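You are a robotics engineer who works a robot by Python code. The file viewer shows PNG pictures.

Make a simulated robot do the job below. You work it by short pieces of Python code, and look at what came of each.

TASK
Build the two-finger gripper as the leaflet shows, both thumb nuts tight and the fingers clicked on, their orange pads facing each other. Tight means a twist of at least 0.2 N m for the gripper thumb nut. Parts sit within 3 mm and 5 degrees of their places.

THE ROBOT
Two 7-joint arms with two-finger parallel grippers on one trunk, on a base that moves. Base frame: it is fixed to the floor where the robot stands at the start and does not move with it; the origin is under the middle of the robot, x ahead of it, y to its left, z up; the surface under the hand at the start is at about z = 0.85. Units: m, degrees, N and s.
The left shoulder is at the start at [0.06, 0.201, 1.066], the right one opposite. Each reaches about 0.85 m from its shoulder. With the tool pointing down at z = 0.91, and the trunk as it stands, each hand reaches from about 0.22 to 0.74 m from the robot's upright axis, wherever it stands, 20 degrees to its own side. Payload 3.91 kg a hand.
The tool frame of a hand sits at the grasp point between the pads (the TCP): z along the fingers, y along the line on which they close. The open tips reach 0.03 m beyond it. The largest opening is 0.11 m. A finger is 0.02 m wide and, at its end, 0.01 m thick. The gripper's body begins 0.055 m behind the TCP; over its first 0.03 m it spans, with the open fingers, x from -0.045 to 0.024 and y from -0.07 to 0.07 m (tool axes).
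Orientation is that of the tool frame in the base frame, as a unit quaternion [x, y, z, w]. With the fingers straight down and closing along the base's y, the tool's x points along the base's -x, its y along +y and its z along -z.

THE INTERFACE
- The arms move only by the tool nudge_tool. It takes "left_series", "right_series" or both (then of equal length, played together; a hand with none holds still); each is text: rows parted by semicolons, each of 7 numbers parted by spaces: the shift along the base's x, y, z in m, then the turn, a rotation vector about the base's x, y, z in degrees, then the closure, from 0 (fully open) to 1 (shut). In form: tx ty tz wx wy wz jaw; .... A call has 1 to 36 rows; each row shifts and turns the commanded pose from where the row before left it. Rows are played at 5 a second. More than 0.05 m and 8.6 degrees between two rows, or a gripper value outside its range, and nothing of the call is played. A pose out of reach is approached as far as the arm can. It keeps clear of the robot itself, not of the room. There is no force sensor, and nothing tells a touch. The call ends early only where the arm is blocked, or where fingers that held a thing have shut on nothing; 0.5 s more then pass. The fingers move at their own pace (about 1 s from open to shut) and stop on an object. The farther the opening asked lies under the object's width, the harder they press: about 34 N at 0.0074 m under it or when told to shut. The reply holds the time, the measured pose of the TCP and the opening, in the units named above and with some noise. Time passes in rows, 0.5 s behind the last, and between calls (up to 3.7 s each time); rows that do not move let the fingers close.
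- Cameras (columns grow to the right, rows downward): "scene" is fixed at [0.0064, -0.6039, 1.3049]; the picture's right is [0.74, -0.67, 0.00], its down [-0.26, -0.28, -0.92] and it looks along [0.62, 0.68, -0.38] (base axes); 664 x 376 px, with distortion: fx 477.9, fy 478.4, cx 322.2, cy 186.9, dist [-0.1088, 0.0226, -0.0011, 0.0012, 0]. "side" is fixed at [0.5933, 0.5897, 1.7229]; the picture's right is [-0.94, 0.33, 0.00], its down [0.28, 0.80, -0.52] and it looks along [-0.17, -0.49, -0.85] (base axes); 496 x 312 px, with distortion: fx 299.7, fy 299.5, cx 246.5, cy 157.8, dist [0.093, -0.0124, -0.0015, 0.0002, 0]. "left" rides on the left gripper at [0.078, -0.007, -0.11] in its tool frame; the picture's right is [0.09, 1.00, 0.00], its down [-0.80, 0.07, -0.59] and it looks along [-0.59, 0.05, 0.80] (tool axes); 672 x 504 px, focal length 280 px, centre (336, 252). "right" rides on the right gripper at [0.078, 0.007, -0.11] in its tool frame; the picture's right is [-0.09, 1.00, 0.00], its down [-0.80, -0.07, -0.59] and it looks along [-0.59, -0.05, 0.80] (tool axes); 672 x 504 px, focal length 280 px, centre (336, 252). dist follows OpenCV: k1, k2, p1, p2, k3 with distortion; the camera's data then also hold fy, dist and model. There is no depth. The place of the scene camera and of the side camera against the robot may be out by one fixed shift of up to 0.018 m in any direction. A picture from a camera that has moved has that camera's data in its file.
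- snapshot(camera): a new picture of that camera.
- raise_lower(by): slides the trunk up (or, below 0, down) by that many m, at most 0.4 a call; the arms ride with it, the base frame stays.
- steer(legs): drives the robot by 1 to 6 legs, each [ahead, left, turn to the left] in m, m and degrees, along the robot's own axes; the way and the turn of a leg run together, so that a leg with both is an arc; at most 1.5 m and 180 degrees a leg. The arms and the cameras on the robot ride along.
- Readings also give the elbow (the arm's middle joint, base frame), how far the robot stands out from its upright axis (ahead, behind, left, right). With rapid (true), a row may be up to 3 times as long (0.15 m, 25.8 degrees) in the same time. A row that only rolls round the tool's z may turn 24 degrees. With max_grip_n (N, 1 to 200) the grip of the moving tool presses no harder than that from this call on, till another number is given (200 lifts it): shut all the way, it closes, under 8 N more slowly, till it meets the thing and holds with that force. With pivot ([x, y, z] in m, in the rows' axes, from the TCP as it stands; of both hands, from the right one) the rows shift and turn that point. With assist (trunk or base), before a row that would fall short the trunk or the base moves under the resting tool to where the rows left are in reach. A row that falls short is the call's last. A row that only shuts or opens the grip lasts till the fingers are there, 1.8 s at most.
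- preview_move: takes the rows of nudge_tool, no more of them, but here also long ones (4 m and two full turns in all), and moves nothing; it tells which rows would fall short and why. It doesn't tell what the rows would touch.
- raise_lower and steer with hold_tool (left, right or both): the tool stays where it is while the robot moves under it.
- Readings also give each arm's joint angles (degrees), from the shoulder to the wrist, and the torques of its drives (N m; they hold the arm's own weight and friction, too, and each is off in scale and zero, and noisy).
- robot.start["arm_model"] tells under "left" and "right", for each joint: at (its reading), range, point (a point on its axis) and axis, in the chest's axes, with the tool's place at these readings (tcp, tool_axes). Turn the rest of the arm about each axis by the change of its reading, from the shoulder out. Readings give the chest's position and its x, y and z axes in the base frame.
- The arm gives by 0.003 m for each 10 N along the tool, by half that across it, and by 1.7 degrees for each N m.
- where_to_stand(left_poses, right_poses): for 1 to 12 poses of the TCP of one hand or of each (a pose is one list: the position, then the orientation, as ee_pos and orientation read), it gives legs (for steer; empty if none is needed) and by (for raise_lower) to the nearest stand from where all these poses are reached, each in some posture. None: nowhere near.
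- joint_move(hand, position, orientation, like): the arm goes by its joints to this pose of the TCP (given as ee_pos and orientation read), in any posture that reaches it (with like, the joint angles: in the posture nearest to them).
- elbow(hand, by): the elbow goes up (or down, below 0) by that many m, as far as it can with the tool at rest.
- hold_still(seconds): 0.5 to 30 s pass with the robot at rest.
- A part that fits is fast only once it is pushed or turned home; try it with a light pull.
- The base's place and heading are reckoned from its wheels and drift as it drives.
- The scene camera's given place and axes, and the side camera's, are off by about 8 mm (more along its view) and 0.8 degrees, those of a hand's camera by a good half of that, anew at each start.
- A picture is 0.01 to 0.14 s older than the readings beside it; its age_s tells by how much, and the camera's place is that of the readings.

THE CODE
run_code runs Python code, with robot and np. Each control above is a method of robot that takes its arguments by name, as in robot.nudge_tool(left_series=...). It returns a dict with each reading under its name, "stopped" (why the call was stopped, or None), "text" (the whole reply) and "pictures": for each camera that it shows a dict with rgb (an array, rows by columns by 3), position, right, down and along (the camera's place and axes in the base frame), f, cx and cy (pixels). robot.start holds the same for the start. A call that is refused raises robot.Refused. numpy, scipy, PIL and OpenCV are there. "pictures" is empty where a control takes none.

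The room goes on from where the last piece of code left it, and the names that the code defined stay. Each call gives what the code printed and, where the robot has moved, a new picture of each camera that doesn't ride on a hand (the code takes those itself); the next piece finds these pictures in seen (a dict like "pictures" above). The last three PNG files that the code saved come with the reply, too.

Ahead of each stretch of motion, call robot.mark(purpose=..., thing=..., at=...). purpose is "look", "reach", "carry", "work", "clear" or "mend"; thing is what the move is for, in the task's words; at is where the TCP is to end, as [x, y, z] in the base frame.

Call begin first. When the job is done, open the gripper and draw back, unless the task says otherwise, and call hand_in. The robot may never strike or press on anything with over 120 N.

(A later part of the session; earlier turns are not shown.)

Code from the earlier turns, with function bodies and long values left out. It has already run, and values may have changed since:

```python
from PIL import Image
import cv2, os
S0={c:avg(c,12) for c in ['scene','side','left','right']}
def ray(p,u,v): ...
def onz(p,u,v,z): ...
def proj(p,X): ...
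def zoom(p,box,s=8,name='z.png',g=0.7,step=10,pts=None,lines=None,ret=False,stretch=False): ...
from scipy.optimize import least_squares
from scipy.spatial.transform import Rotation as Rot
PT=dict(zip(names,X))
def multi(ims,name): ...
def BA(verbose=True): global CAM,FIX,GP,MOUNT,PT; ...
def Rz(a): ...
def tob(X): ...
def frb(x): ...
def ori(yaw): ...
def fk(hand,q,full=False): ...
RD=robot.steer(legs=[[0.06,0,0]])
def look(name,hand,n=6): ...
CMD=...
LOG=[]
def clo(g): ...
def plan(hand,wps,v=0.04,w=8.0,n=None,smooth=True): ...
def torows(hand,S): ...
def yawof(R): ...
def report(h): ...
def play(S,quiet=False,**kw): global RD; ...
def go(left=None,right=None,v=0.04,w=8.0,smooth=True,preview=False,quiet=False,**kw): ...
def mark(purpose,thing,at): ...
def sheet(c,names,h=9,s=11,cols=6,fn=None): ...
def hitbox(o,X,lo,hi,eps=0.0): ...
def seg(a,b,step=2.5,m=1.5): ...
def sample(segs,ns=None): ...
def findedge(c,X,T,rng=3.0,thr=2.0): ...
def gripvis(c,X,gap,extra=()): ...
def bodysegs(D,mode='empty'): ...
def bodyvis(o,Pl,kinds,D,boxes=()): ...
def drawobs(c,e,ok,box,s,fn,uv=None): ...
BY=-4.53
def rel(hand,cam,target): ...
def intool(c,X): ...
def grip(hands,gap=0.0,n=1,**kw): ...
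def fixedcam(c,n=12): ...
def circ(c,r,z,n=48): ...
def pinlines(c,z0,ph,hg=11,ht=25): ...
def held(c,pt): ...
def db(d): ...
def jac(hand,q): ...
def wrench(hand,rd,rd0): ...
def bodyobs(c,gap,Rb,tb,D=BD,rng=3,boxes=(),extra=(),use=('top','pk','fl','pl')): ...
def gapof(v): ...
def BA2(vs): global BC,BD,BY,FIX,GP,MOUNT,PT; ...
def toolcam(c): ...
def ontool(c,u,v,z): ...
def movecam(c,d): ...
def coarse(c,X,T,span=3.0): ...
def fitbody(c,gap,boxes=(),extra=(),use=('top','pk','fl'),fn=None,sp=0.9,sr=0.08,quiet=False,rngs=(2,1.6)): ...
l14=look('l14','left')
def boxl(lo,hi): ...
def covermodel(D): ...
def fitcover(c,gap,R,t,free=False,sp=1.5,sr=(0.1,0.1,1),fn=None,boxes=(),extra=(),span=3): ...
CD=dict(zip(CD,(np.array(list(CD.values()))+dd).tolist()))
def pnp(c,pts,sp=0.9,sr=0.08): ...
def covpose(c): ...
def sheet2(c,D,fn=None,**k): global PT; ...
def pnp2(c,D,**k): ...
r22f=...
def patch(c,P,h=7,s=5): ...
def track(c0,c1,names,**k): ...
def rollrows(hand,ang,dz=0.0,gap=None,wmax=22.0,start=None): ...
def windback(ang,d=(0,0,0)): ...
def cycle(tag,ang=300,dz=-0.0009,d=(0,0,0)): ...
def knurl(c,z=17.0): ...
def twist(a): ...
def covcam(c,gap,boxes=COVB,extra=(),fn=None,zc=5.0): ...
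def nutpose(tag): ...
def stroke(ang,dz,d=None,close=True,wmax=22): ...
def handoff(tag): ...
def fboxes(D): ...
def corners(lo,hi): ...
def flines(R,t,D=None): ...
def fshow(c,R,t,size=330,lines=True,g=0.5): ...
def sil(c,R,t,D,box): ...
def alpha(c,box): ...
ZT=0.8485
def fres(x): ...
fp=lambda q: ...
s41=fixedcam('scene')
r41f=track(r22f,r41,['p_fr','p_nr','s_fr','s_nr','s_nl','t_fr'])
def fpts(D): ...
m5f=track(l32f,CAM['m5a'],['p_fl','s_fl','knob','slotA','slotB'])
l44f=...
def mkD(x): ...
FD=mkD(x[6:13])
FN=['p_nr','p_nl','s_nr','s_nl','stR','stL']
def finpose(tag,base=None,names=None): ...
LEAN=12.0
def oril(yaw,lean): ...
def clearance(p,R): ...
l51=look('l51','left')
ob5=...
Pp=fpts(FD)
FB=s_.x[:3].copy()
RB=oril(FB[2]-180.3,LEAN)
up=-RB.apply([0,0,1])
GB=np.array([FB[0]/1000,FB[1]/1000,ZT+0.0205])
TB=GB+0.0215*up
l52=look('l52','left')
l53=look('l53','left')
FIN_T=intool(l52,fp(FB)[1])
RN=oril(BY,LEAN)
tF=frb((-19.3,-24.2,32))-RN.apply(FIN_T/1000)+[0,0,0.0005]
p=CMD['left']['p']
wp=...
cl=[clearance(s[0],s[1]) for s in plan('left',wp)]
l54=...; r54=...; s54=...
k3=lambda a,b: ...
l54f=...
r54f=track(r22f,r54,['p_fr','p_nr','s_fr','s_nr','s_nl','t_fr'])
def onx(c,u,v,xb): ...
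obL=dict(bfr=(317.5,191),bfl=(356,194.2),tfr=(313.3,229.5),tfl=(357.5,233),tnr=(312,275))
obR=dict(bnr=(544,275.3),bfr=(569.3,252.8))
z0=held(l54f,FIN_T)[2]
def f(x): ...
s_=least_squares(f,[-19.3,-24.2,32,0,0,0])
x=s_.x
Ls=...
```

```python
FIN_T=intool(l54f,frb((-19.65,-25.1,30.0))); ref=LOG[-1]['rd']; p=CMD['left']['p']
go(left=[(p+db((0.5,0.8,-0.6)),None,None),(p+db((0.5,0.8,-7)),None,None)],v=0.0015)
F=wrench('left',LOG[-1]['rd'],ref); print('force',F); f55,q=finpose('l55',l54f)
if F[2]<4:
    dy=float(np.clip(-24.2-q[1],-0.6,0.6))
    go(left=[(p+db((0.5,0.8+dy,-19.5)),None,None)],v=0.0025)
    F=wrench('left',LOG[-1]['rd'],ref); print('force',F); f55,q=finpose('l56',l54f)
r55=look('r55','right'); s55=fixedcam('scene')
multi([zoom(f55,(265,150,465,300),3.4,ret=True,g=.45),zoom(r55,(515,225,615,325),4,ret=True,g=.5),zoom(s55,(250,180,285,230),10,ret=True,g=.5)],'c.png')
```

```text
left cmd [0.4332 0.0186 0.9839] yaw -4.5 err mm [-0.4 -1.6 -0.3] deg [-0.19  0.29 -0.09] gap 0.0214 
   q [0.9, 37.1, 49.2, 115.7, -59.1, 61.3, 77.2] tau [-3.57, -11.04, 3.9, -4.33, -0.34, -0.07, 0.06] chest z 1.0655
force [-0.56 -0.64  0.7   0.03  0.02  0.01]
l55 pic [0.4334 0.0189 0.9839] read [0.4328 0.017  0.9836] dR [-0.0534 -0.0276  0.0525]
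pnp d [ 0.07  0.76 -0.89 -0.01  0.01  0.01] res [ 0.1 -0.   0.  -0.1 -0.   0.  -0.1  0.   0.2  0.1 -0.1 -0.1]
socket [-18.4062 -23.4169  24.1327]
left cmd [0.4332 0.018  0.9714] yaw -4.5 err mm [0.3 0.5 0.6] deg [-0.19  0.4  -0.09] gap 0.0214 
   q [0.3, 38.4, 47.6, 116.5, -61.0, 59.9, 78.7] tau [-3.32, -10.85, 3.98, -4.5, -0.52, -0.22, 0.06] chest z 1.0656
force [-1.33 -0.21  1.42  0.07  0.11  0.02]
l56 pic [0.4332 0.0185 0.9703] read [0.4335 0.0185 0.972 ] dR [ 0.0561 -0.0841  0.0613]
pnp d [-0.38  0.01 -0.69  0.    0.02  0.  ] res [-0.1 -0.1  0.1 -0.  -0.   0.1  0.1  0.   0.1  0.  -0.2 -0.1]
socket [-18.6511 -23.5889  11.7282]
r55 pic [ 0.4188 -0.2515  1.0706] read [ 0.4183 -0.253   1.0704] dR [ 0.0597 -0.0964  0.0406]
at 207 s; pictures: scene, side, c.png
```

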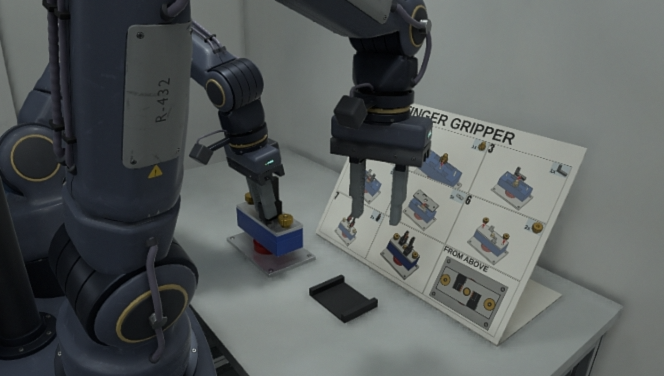

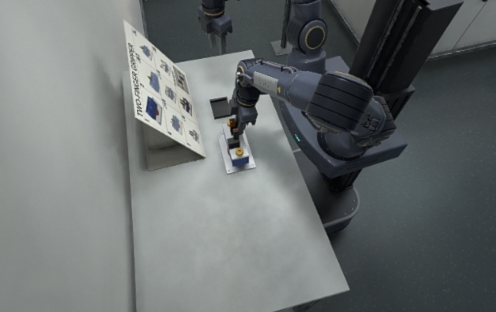

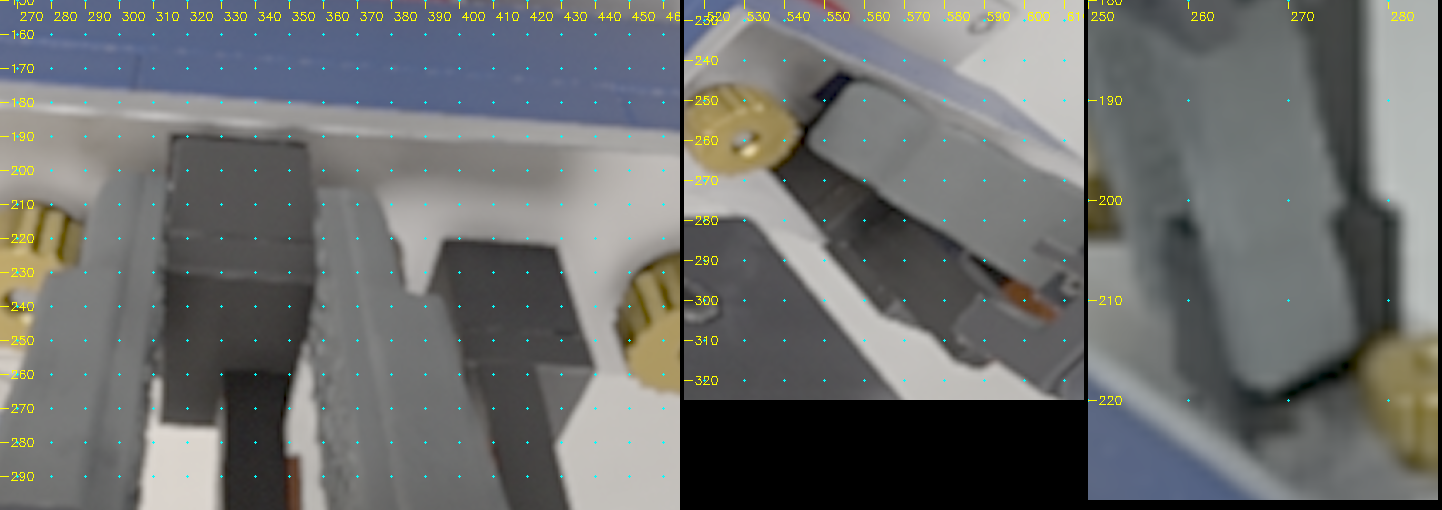

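```python
mark('work','second finger: press home until it clicks',CMD['left']['p']+[0,0,-0.004])
ref=LOG[-1]['rd']; p=CMD['left']['p'].copy()
go(left=[(p+db((-0.2,-0.4,-3.5)),None,None),(p+db((0.5,-0.4,-13.7)),None,None)],v=0.002)
F=wrench('left',LOG[-1]['rd'],ref); print('force',F); f57,q=finpose('l57',l54f)
ims=[f55,f57]
if q[2]<9:
    mark('work','second finger: light pull to check the click',p+[0,0,-0.003])
    go(left=[(p+db((-0.4,-0.4,-0.6)),None,None)],v=0.003)
    F=wrench('left',LOG[-1]['rd'],ref); print('force',F); f58,q=finpose('l58',l54f); ims.append(f58)
multi([zoom(c,(295,165,375,305),5,ret=True,g=.45) for c in ims],'c.png')
```

```text
left cmd [0.4336 0.0176 0.9577] yaw -4.5 err mm [-1.4  1.1  9.3] deg [0.01 0.05 0.05] gap 0.0214 
   q [-0.3, 38.9, 46.8, 116.8, -62.0, 59.3, 79.7] tau [-2.17, -4.25, -0.19, -1.17, -0.15, -0.95, 0.07] chest z 1.0661
force [-3.11  4.38 24.24 -0.06  0.08 -0.02]
l57 pic [0.4313 0.0182 0.9672] read [0.4322 0.0187 0.967 ] dR [-0.0161 -0.1761 -0.082 ]
pnp d [ 0.18 -0.58 -0.55  0.    0.   -0.01] res [-0.2 -0.1  0.2  0.1 -0.   0.1  0.1  0.1  0.1 -0.1 -0.2 -0.2]
socket [-19.354  -24.1677   7.8305]
left cmd [0.4327 0.0177 0.9708] yaw -4.5 err mm [-0.5 -1.7 -3. ] deg [-0.18  0.63 -0.09] gap 0.0214 
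   q [-0.1, 38.6, 47.0, 116.7, -61.0, 59.4, 78.8] tau [-4.78, -13.4, 5.14, -5.98, -0.79, -0.06, 0.06] chest z 1.0652
force [ 0.3  -0.13 -7.83 -0.19  0.04 -0.04]
l58 pic [0.4335 0.0179 0.9689] read [0.4322 0.016  0.9678] dR [ 0.0604 -0.1685  0.014 ]
pnp d [-0.45  0.99 -1.06  0.01  0.03 -0.02] res [-0.3 -0.2  0.1  0.   0.1 -0.   0.1  0.1  0.4  0.  -0.3 -0.1]
socket [-19.3406 -24.1868   8.5129]
at 210 s; pictures: scene, side, c.png
```

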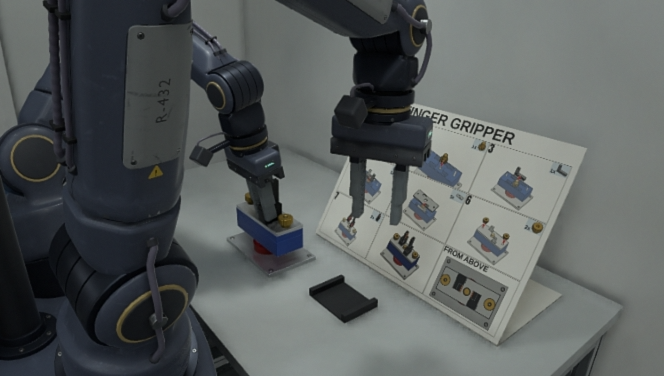

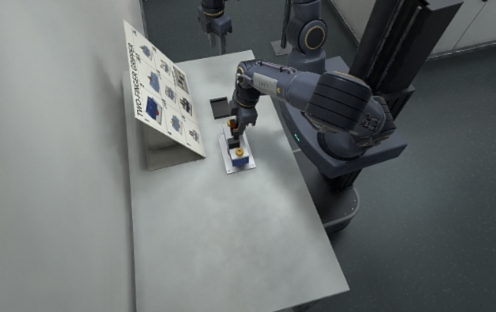

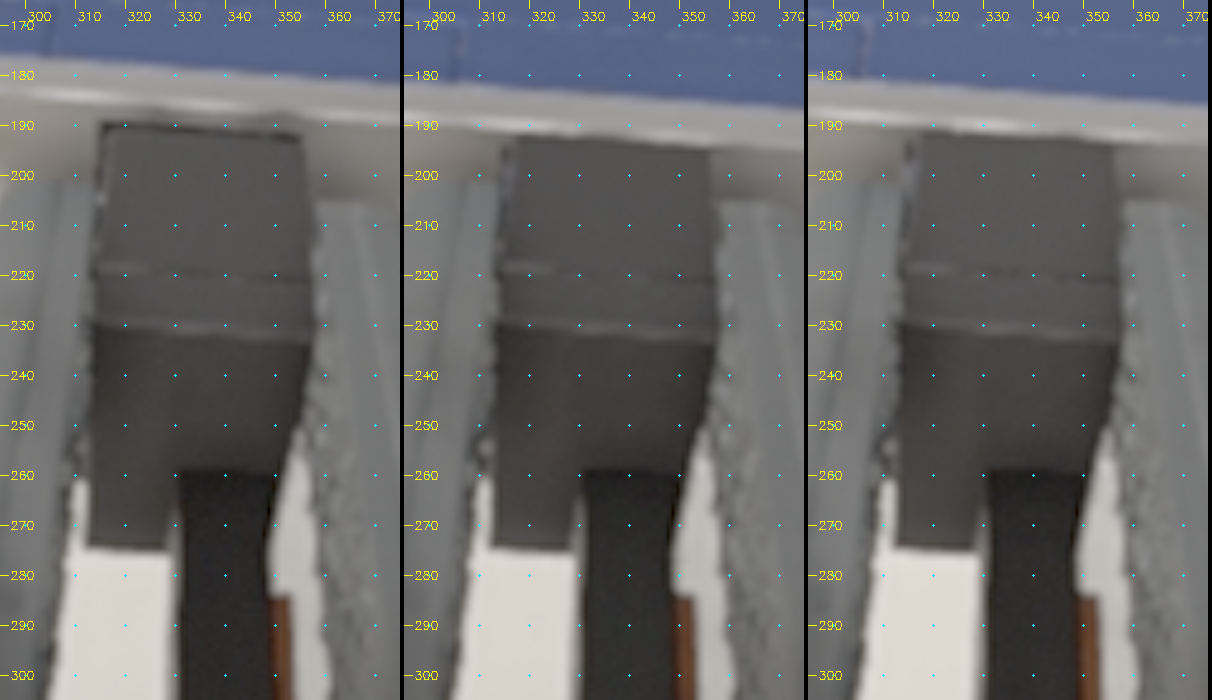

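```python
mark('clear','second finger and the finished gripper',(0.43,0.05,1.11))
p=CMD['left']['p']; R=CMD['left']['R']; pn=p+[0,0,-0.003]; upn=-R.apply([0,0,1])
play({'left':[[pn,R,1.0]]+[[pn,R,clo(0.028)]]*2},quiet=True)
go(left=[(pn+0.075*upn,R,0.028),((0.43,0.05,1.11),ori(BY),0.11)],right=[(None,None,0.11)],v=0.03)
l60=look('l60','left'); r60=look('r60','right'); s60=fixedcam('scene'); d60=fixedcam('side')
l60f=track(l44f,l60,FN); r60f=track(r22f,r60,['p_fr','p_nr','s_fr','s_nr','s_nl','t_fr'])
Ls=flines(Rz(BY),frb((19.35,24,8)))[:12]+flines(Rz(BY+180),frb((-19.35,-24,8)))[:12]+[frb(circ((0,y),12.5,22.5)) for y in(58.75,-58.75)]+[frb(circ((0,0),7.5,15))]+[frb(boxl((-27.5,-71.4,5),(27.5,71.4,5))[0])]
uv=proj(l60f,np.vstack(Ls)); lo=uv.min(0)-12; hi=uv.max(0)+12
Image.fromarray(np.vstack([zoom(l60f,(*lo,*hi),6,ret=True,step=0,g=.6,lines=l) for l in(None,Ls)])).save('a.png')
multi([zoom(s60,(225,160,320,265),7,ret=True,step=0,lines=l) for l in(None,Ls)],'b.png')
multi([zoom(r60f,(485,210,640,335),4.5,ret=True,step=0,g=.6,lines=l) for l in(None,Ls)],'c.png')
```

```text
left cmd [0.43 0.05 1.11] yaw -4.5 err mm [ 0.4 -0.9  1.8] deg [-0.22  0.35  0.07] gap 0.1103 
   q [7.4, 28.6, 59.4, 97.9, -36.3, 86.1, 56.6] tau [-4.06, -10.25, 3.95, -5.39, 0.05, 0.05, 0.08] chest z 1.0652
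right cmd [ 0.42 -0.25  1.07] yaw 24.0 err mm [-1.4 -3.   0.3] deg [-0.16  0.2  -0.1 ] gap 0.1101 
   q [-2.3, 2.2, 2.6, 110.9, -21.5, 70.1, -11.0] tau [-1.81, -5.15, 1.9, -5.92, 0.13, 0.22, -0.05] chest z 1.0652
l60 pic [0.43   0.0502 1.1108] read [0.4304 0.0491 1.1118] dR [ 0.0177 -0.2588 -0.0239]
r60 pic [ 0.4191 -0.2527  1.0706] read [ 0.4186 -0.253   1.0703] dR [ 0.1012  0.0551 -0.1471]
pnp d [ 0.63  0.29 -0.42  0.01 -0.04 -0.02] res [-0.  -0.  -0.1  0.2  0.1  0.   0.1  0.4 -0.  -0.1 -0.  -0.3]
lost p_fr 0.30258635
lost s_fr 0.31968433
lost t_fr 0.5437868
pnp d [ 0.44  0.22  0.27  0.02 -0.01 -0.02] res [-0.1  0.1  0.1 -0.1 -0.   0.1]
at 214 s; pictures: scene, side, a.png, b.png, c.png
```

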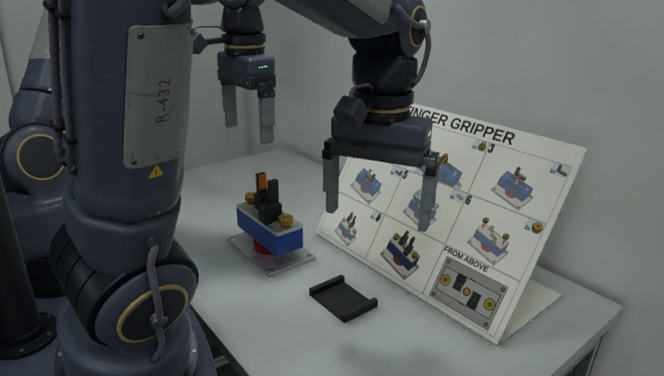

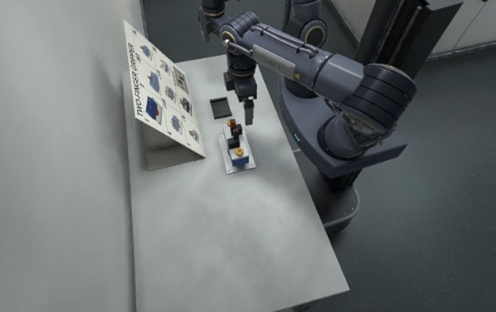

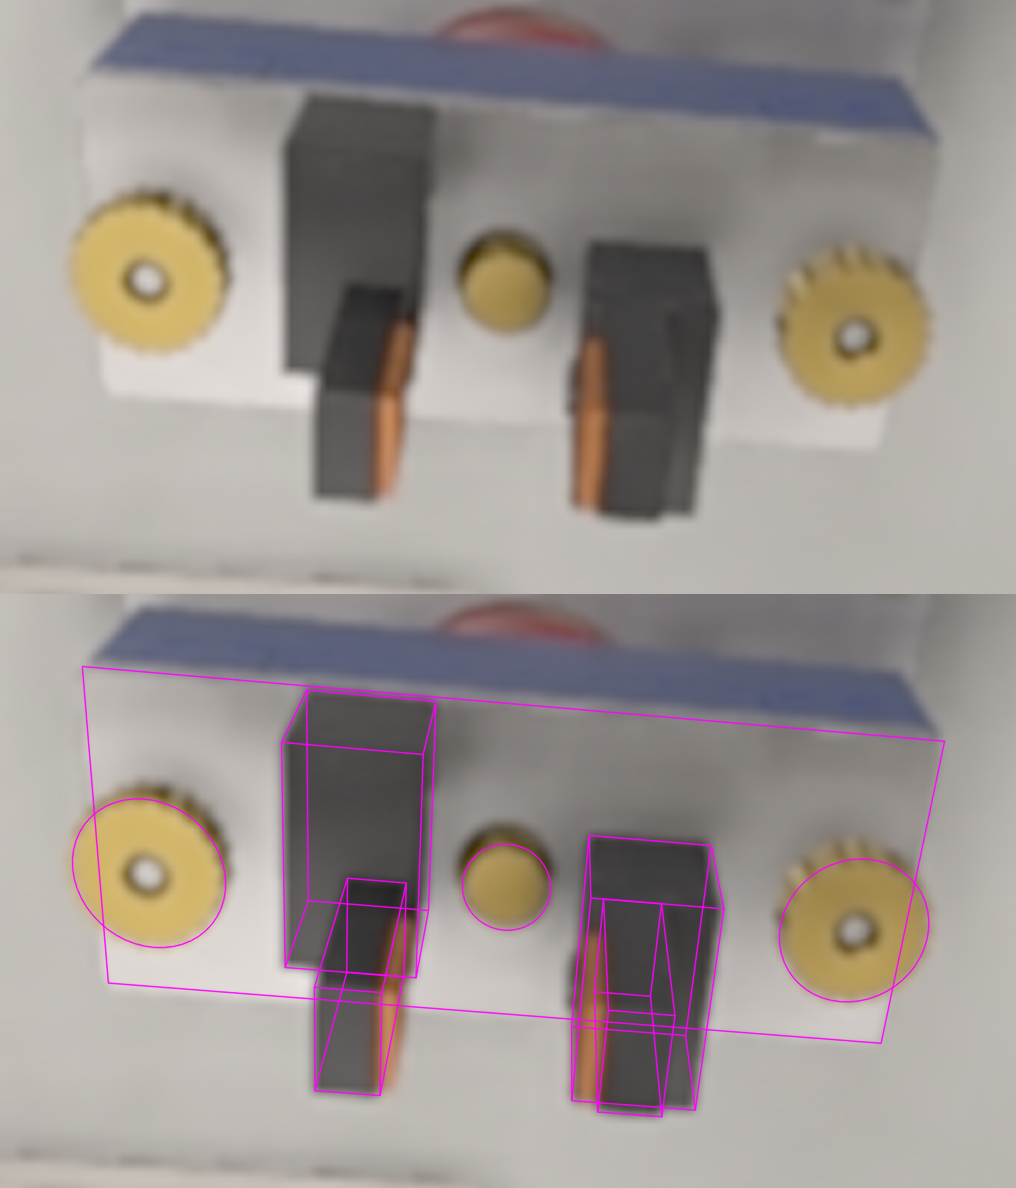

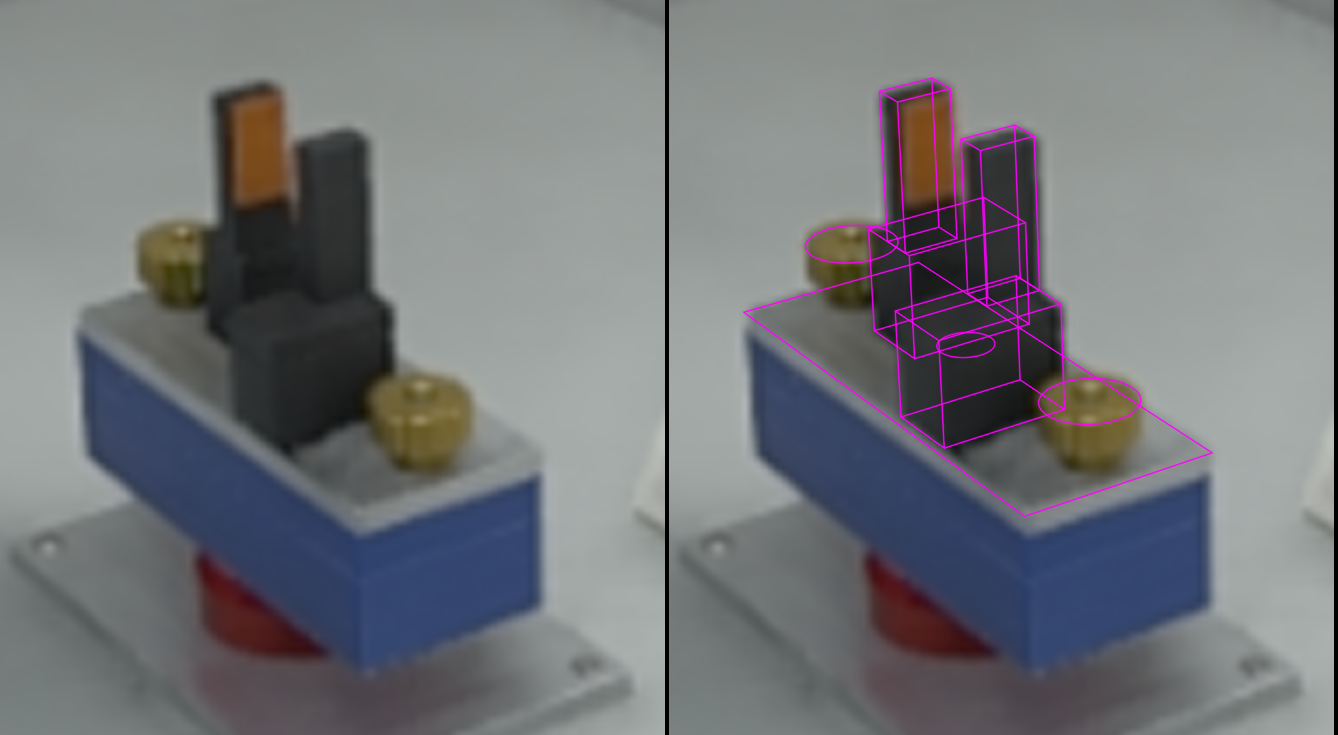

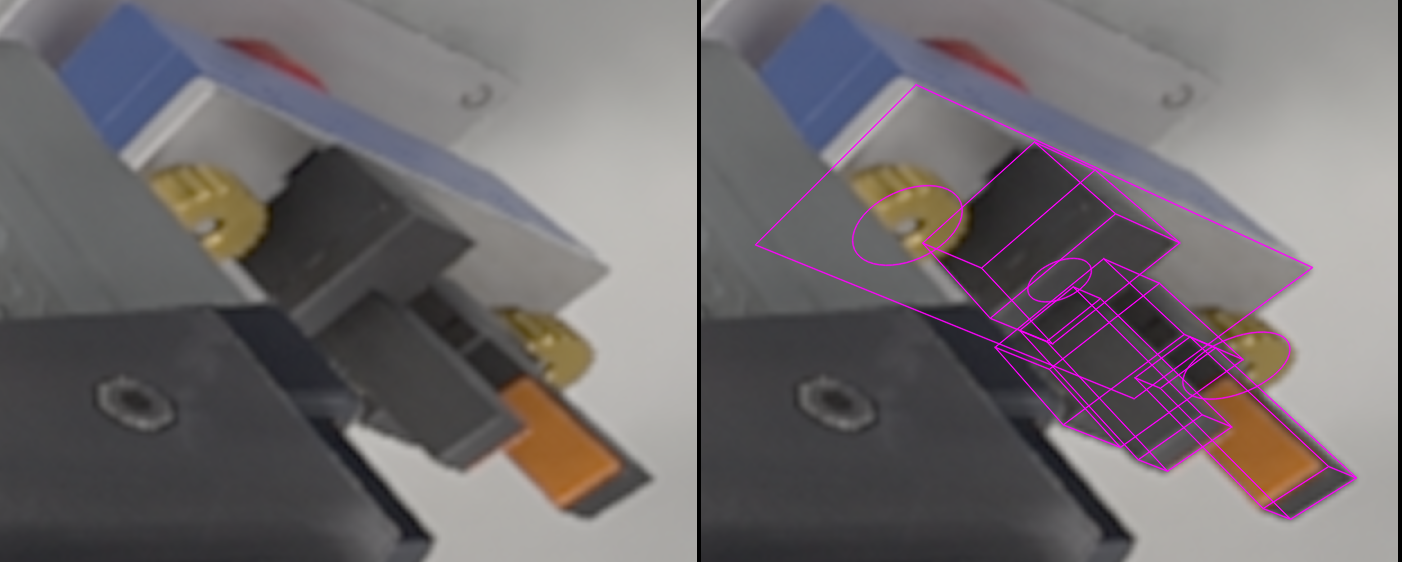

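```python
Lc=[frb(circ((0,y),8,5)) for y in(58.75,-58.75)]+[circ(PT['nutA'],0.008,0.8482)]
Image.fromarray(np.vstack([np.hstack([zoom(c,b,16,ret=True,step=0,lines=l) for c,b in((s60,(273,209,298,234)),(s41,(239,186,264,211)),(CAM['scene'],(167,217,192,242)))]) for l in(None,Lc)])).save('a.png')
for nm,(x0,y0,x1,y1) in dict(tray=(303,268,383,328),leaflet=(445,200,545,340),plate=(222,232,256,262)).items():
    a=S0['scene']['f32'][y0:y1,x0:x1].mean(2).astype(np.float32); b=s60['f32'][y0:y1,x0:x1].mean(2).astype(np.float32)
    print(nm,'shift px',np.round(cv2.phaseCorrelate(a,b,cv2.createHanningWindow(a.shape[::-1],cv2.CV_32F))[0],2))
print('stops',[l['rd']['stopped'] for l in LOG if l['rd']['stopped']])
```

```text
tray shift px [-0.08 -0.06]
leaflet shift px [-0.01 -0.  ]
plate shift px [-0.23 -0.16]
stops []
at 214 s; pictures: a.png
```

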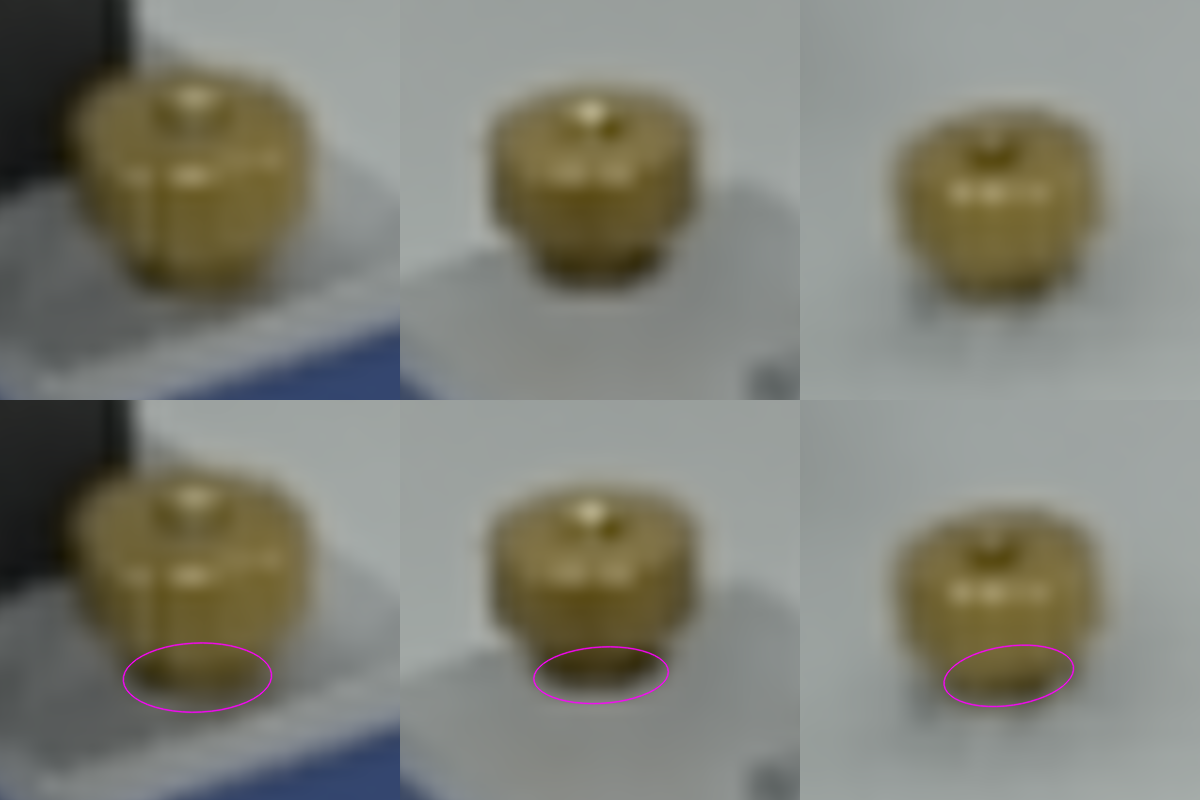

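```python
Pl,Tl=covermodel(CD)
bx=[((14,16,0),(26,32,23)),((-26,-32,0),(-14,-16,23)),((-8,-8,0),(8,8,11)),((-13,-72,0),(13,-46,19)),((-13,46,0),(13,72,19))]
vs=[(r41f,0.039,[]),(l44f,0.0215,[((-.012,-.014,-.035),(.03,.014,.044))]),(m5f,0.033,[])]
x=np.array([0,0,5.5])
for it in range(3):
    OB=[]
    for c,g_,ex_ in vs:
        X=frb(Pl+x); v=gripvis(c,X,g_,ex_)
        for lo,hi in bx: v&=~hitbox(tob(c['position'])-x,Pl,lo,hi)
        e,n,ok=findedge(c,X,Tl@Rz(BY).T,1.8); OB.append((c,e,n,ok&v))
    x=least_squares(lambda x:np.concatenate([((proj(c,frb(Pl+x))-e)*n).sum(1)[ok] for c,e,n,ok in OB]),x,loss='soft_l1',f_scale=0.4).x
print('cover top centre',x,[o[3].sum() for o in OB])
print('cover thickness from slot wall',[(t,np.round(proj(l14,onz(l14,368,191.9,0.8538)-[0,0,t/1000])[1],1)) for t in(4,5,6)],'seen 187.7')
```

```text
cover top centre [ 0.1012 -0.2388  6.1182] [np.int64(48), np.int64(64), np.int64(56)]
cover thickness from slot wall [(4, np.float64(189.0)), (5, np.float64(188.2)), (6, np.float64(187.5))] seen 187.7
at 214 s; pictures: none, as the robot has not moved
```

Request:
hand_in()

```text
Handed in.
```

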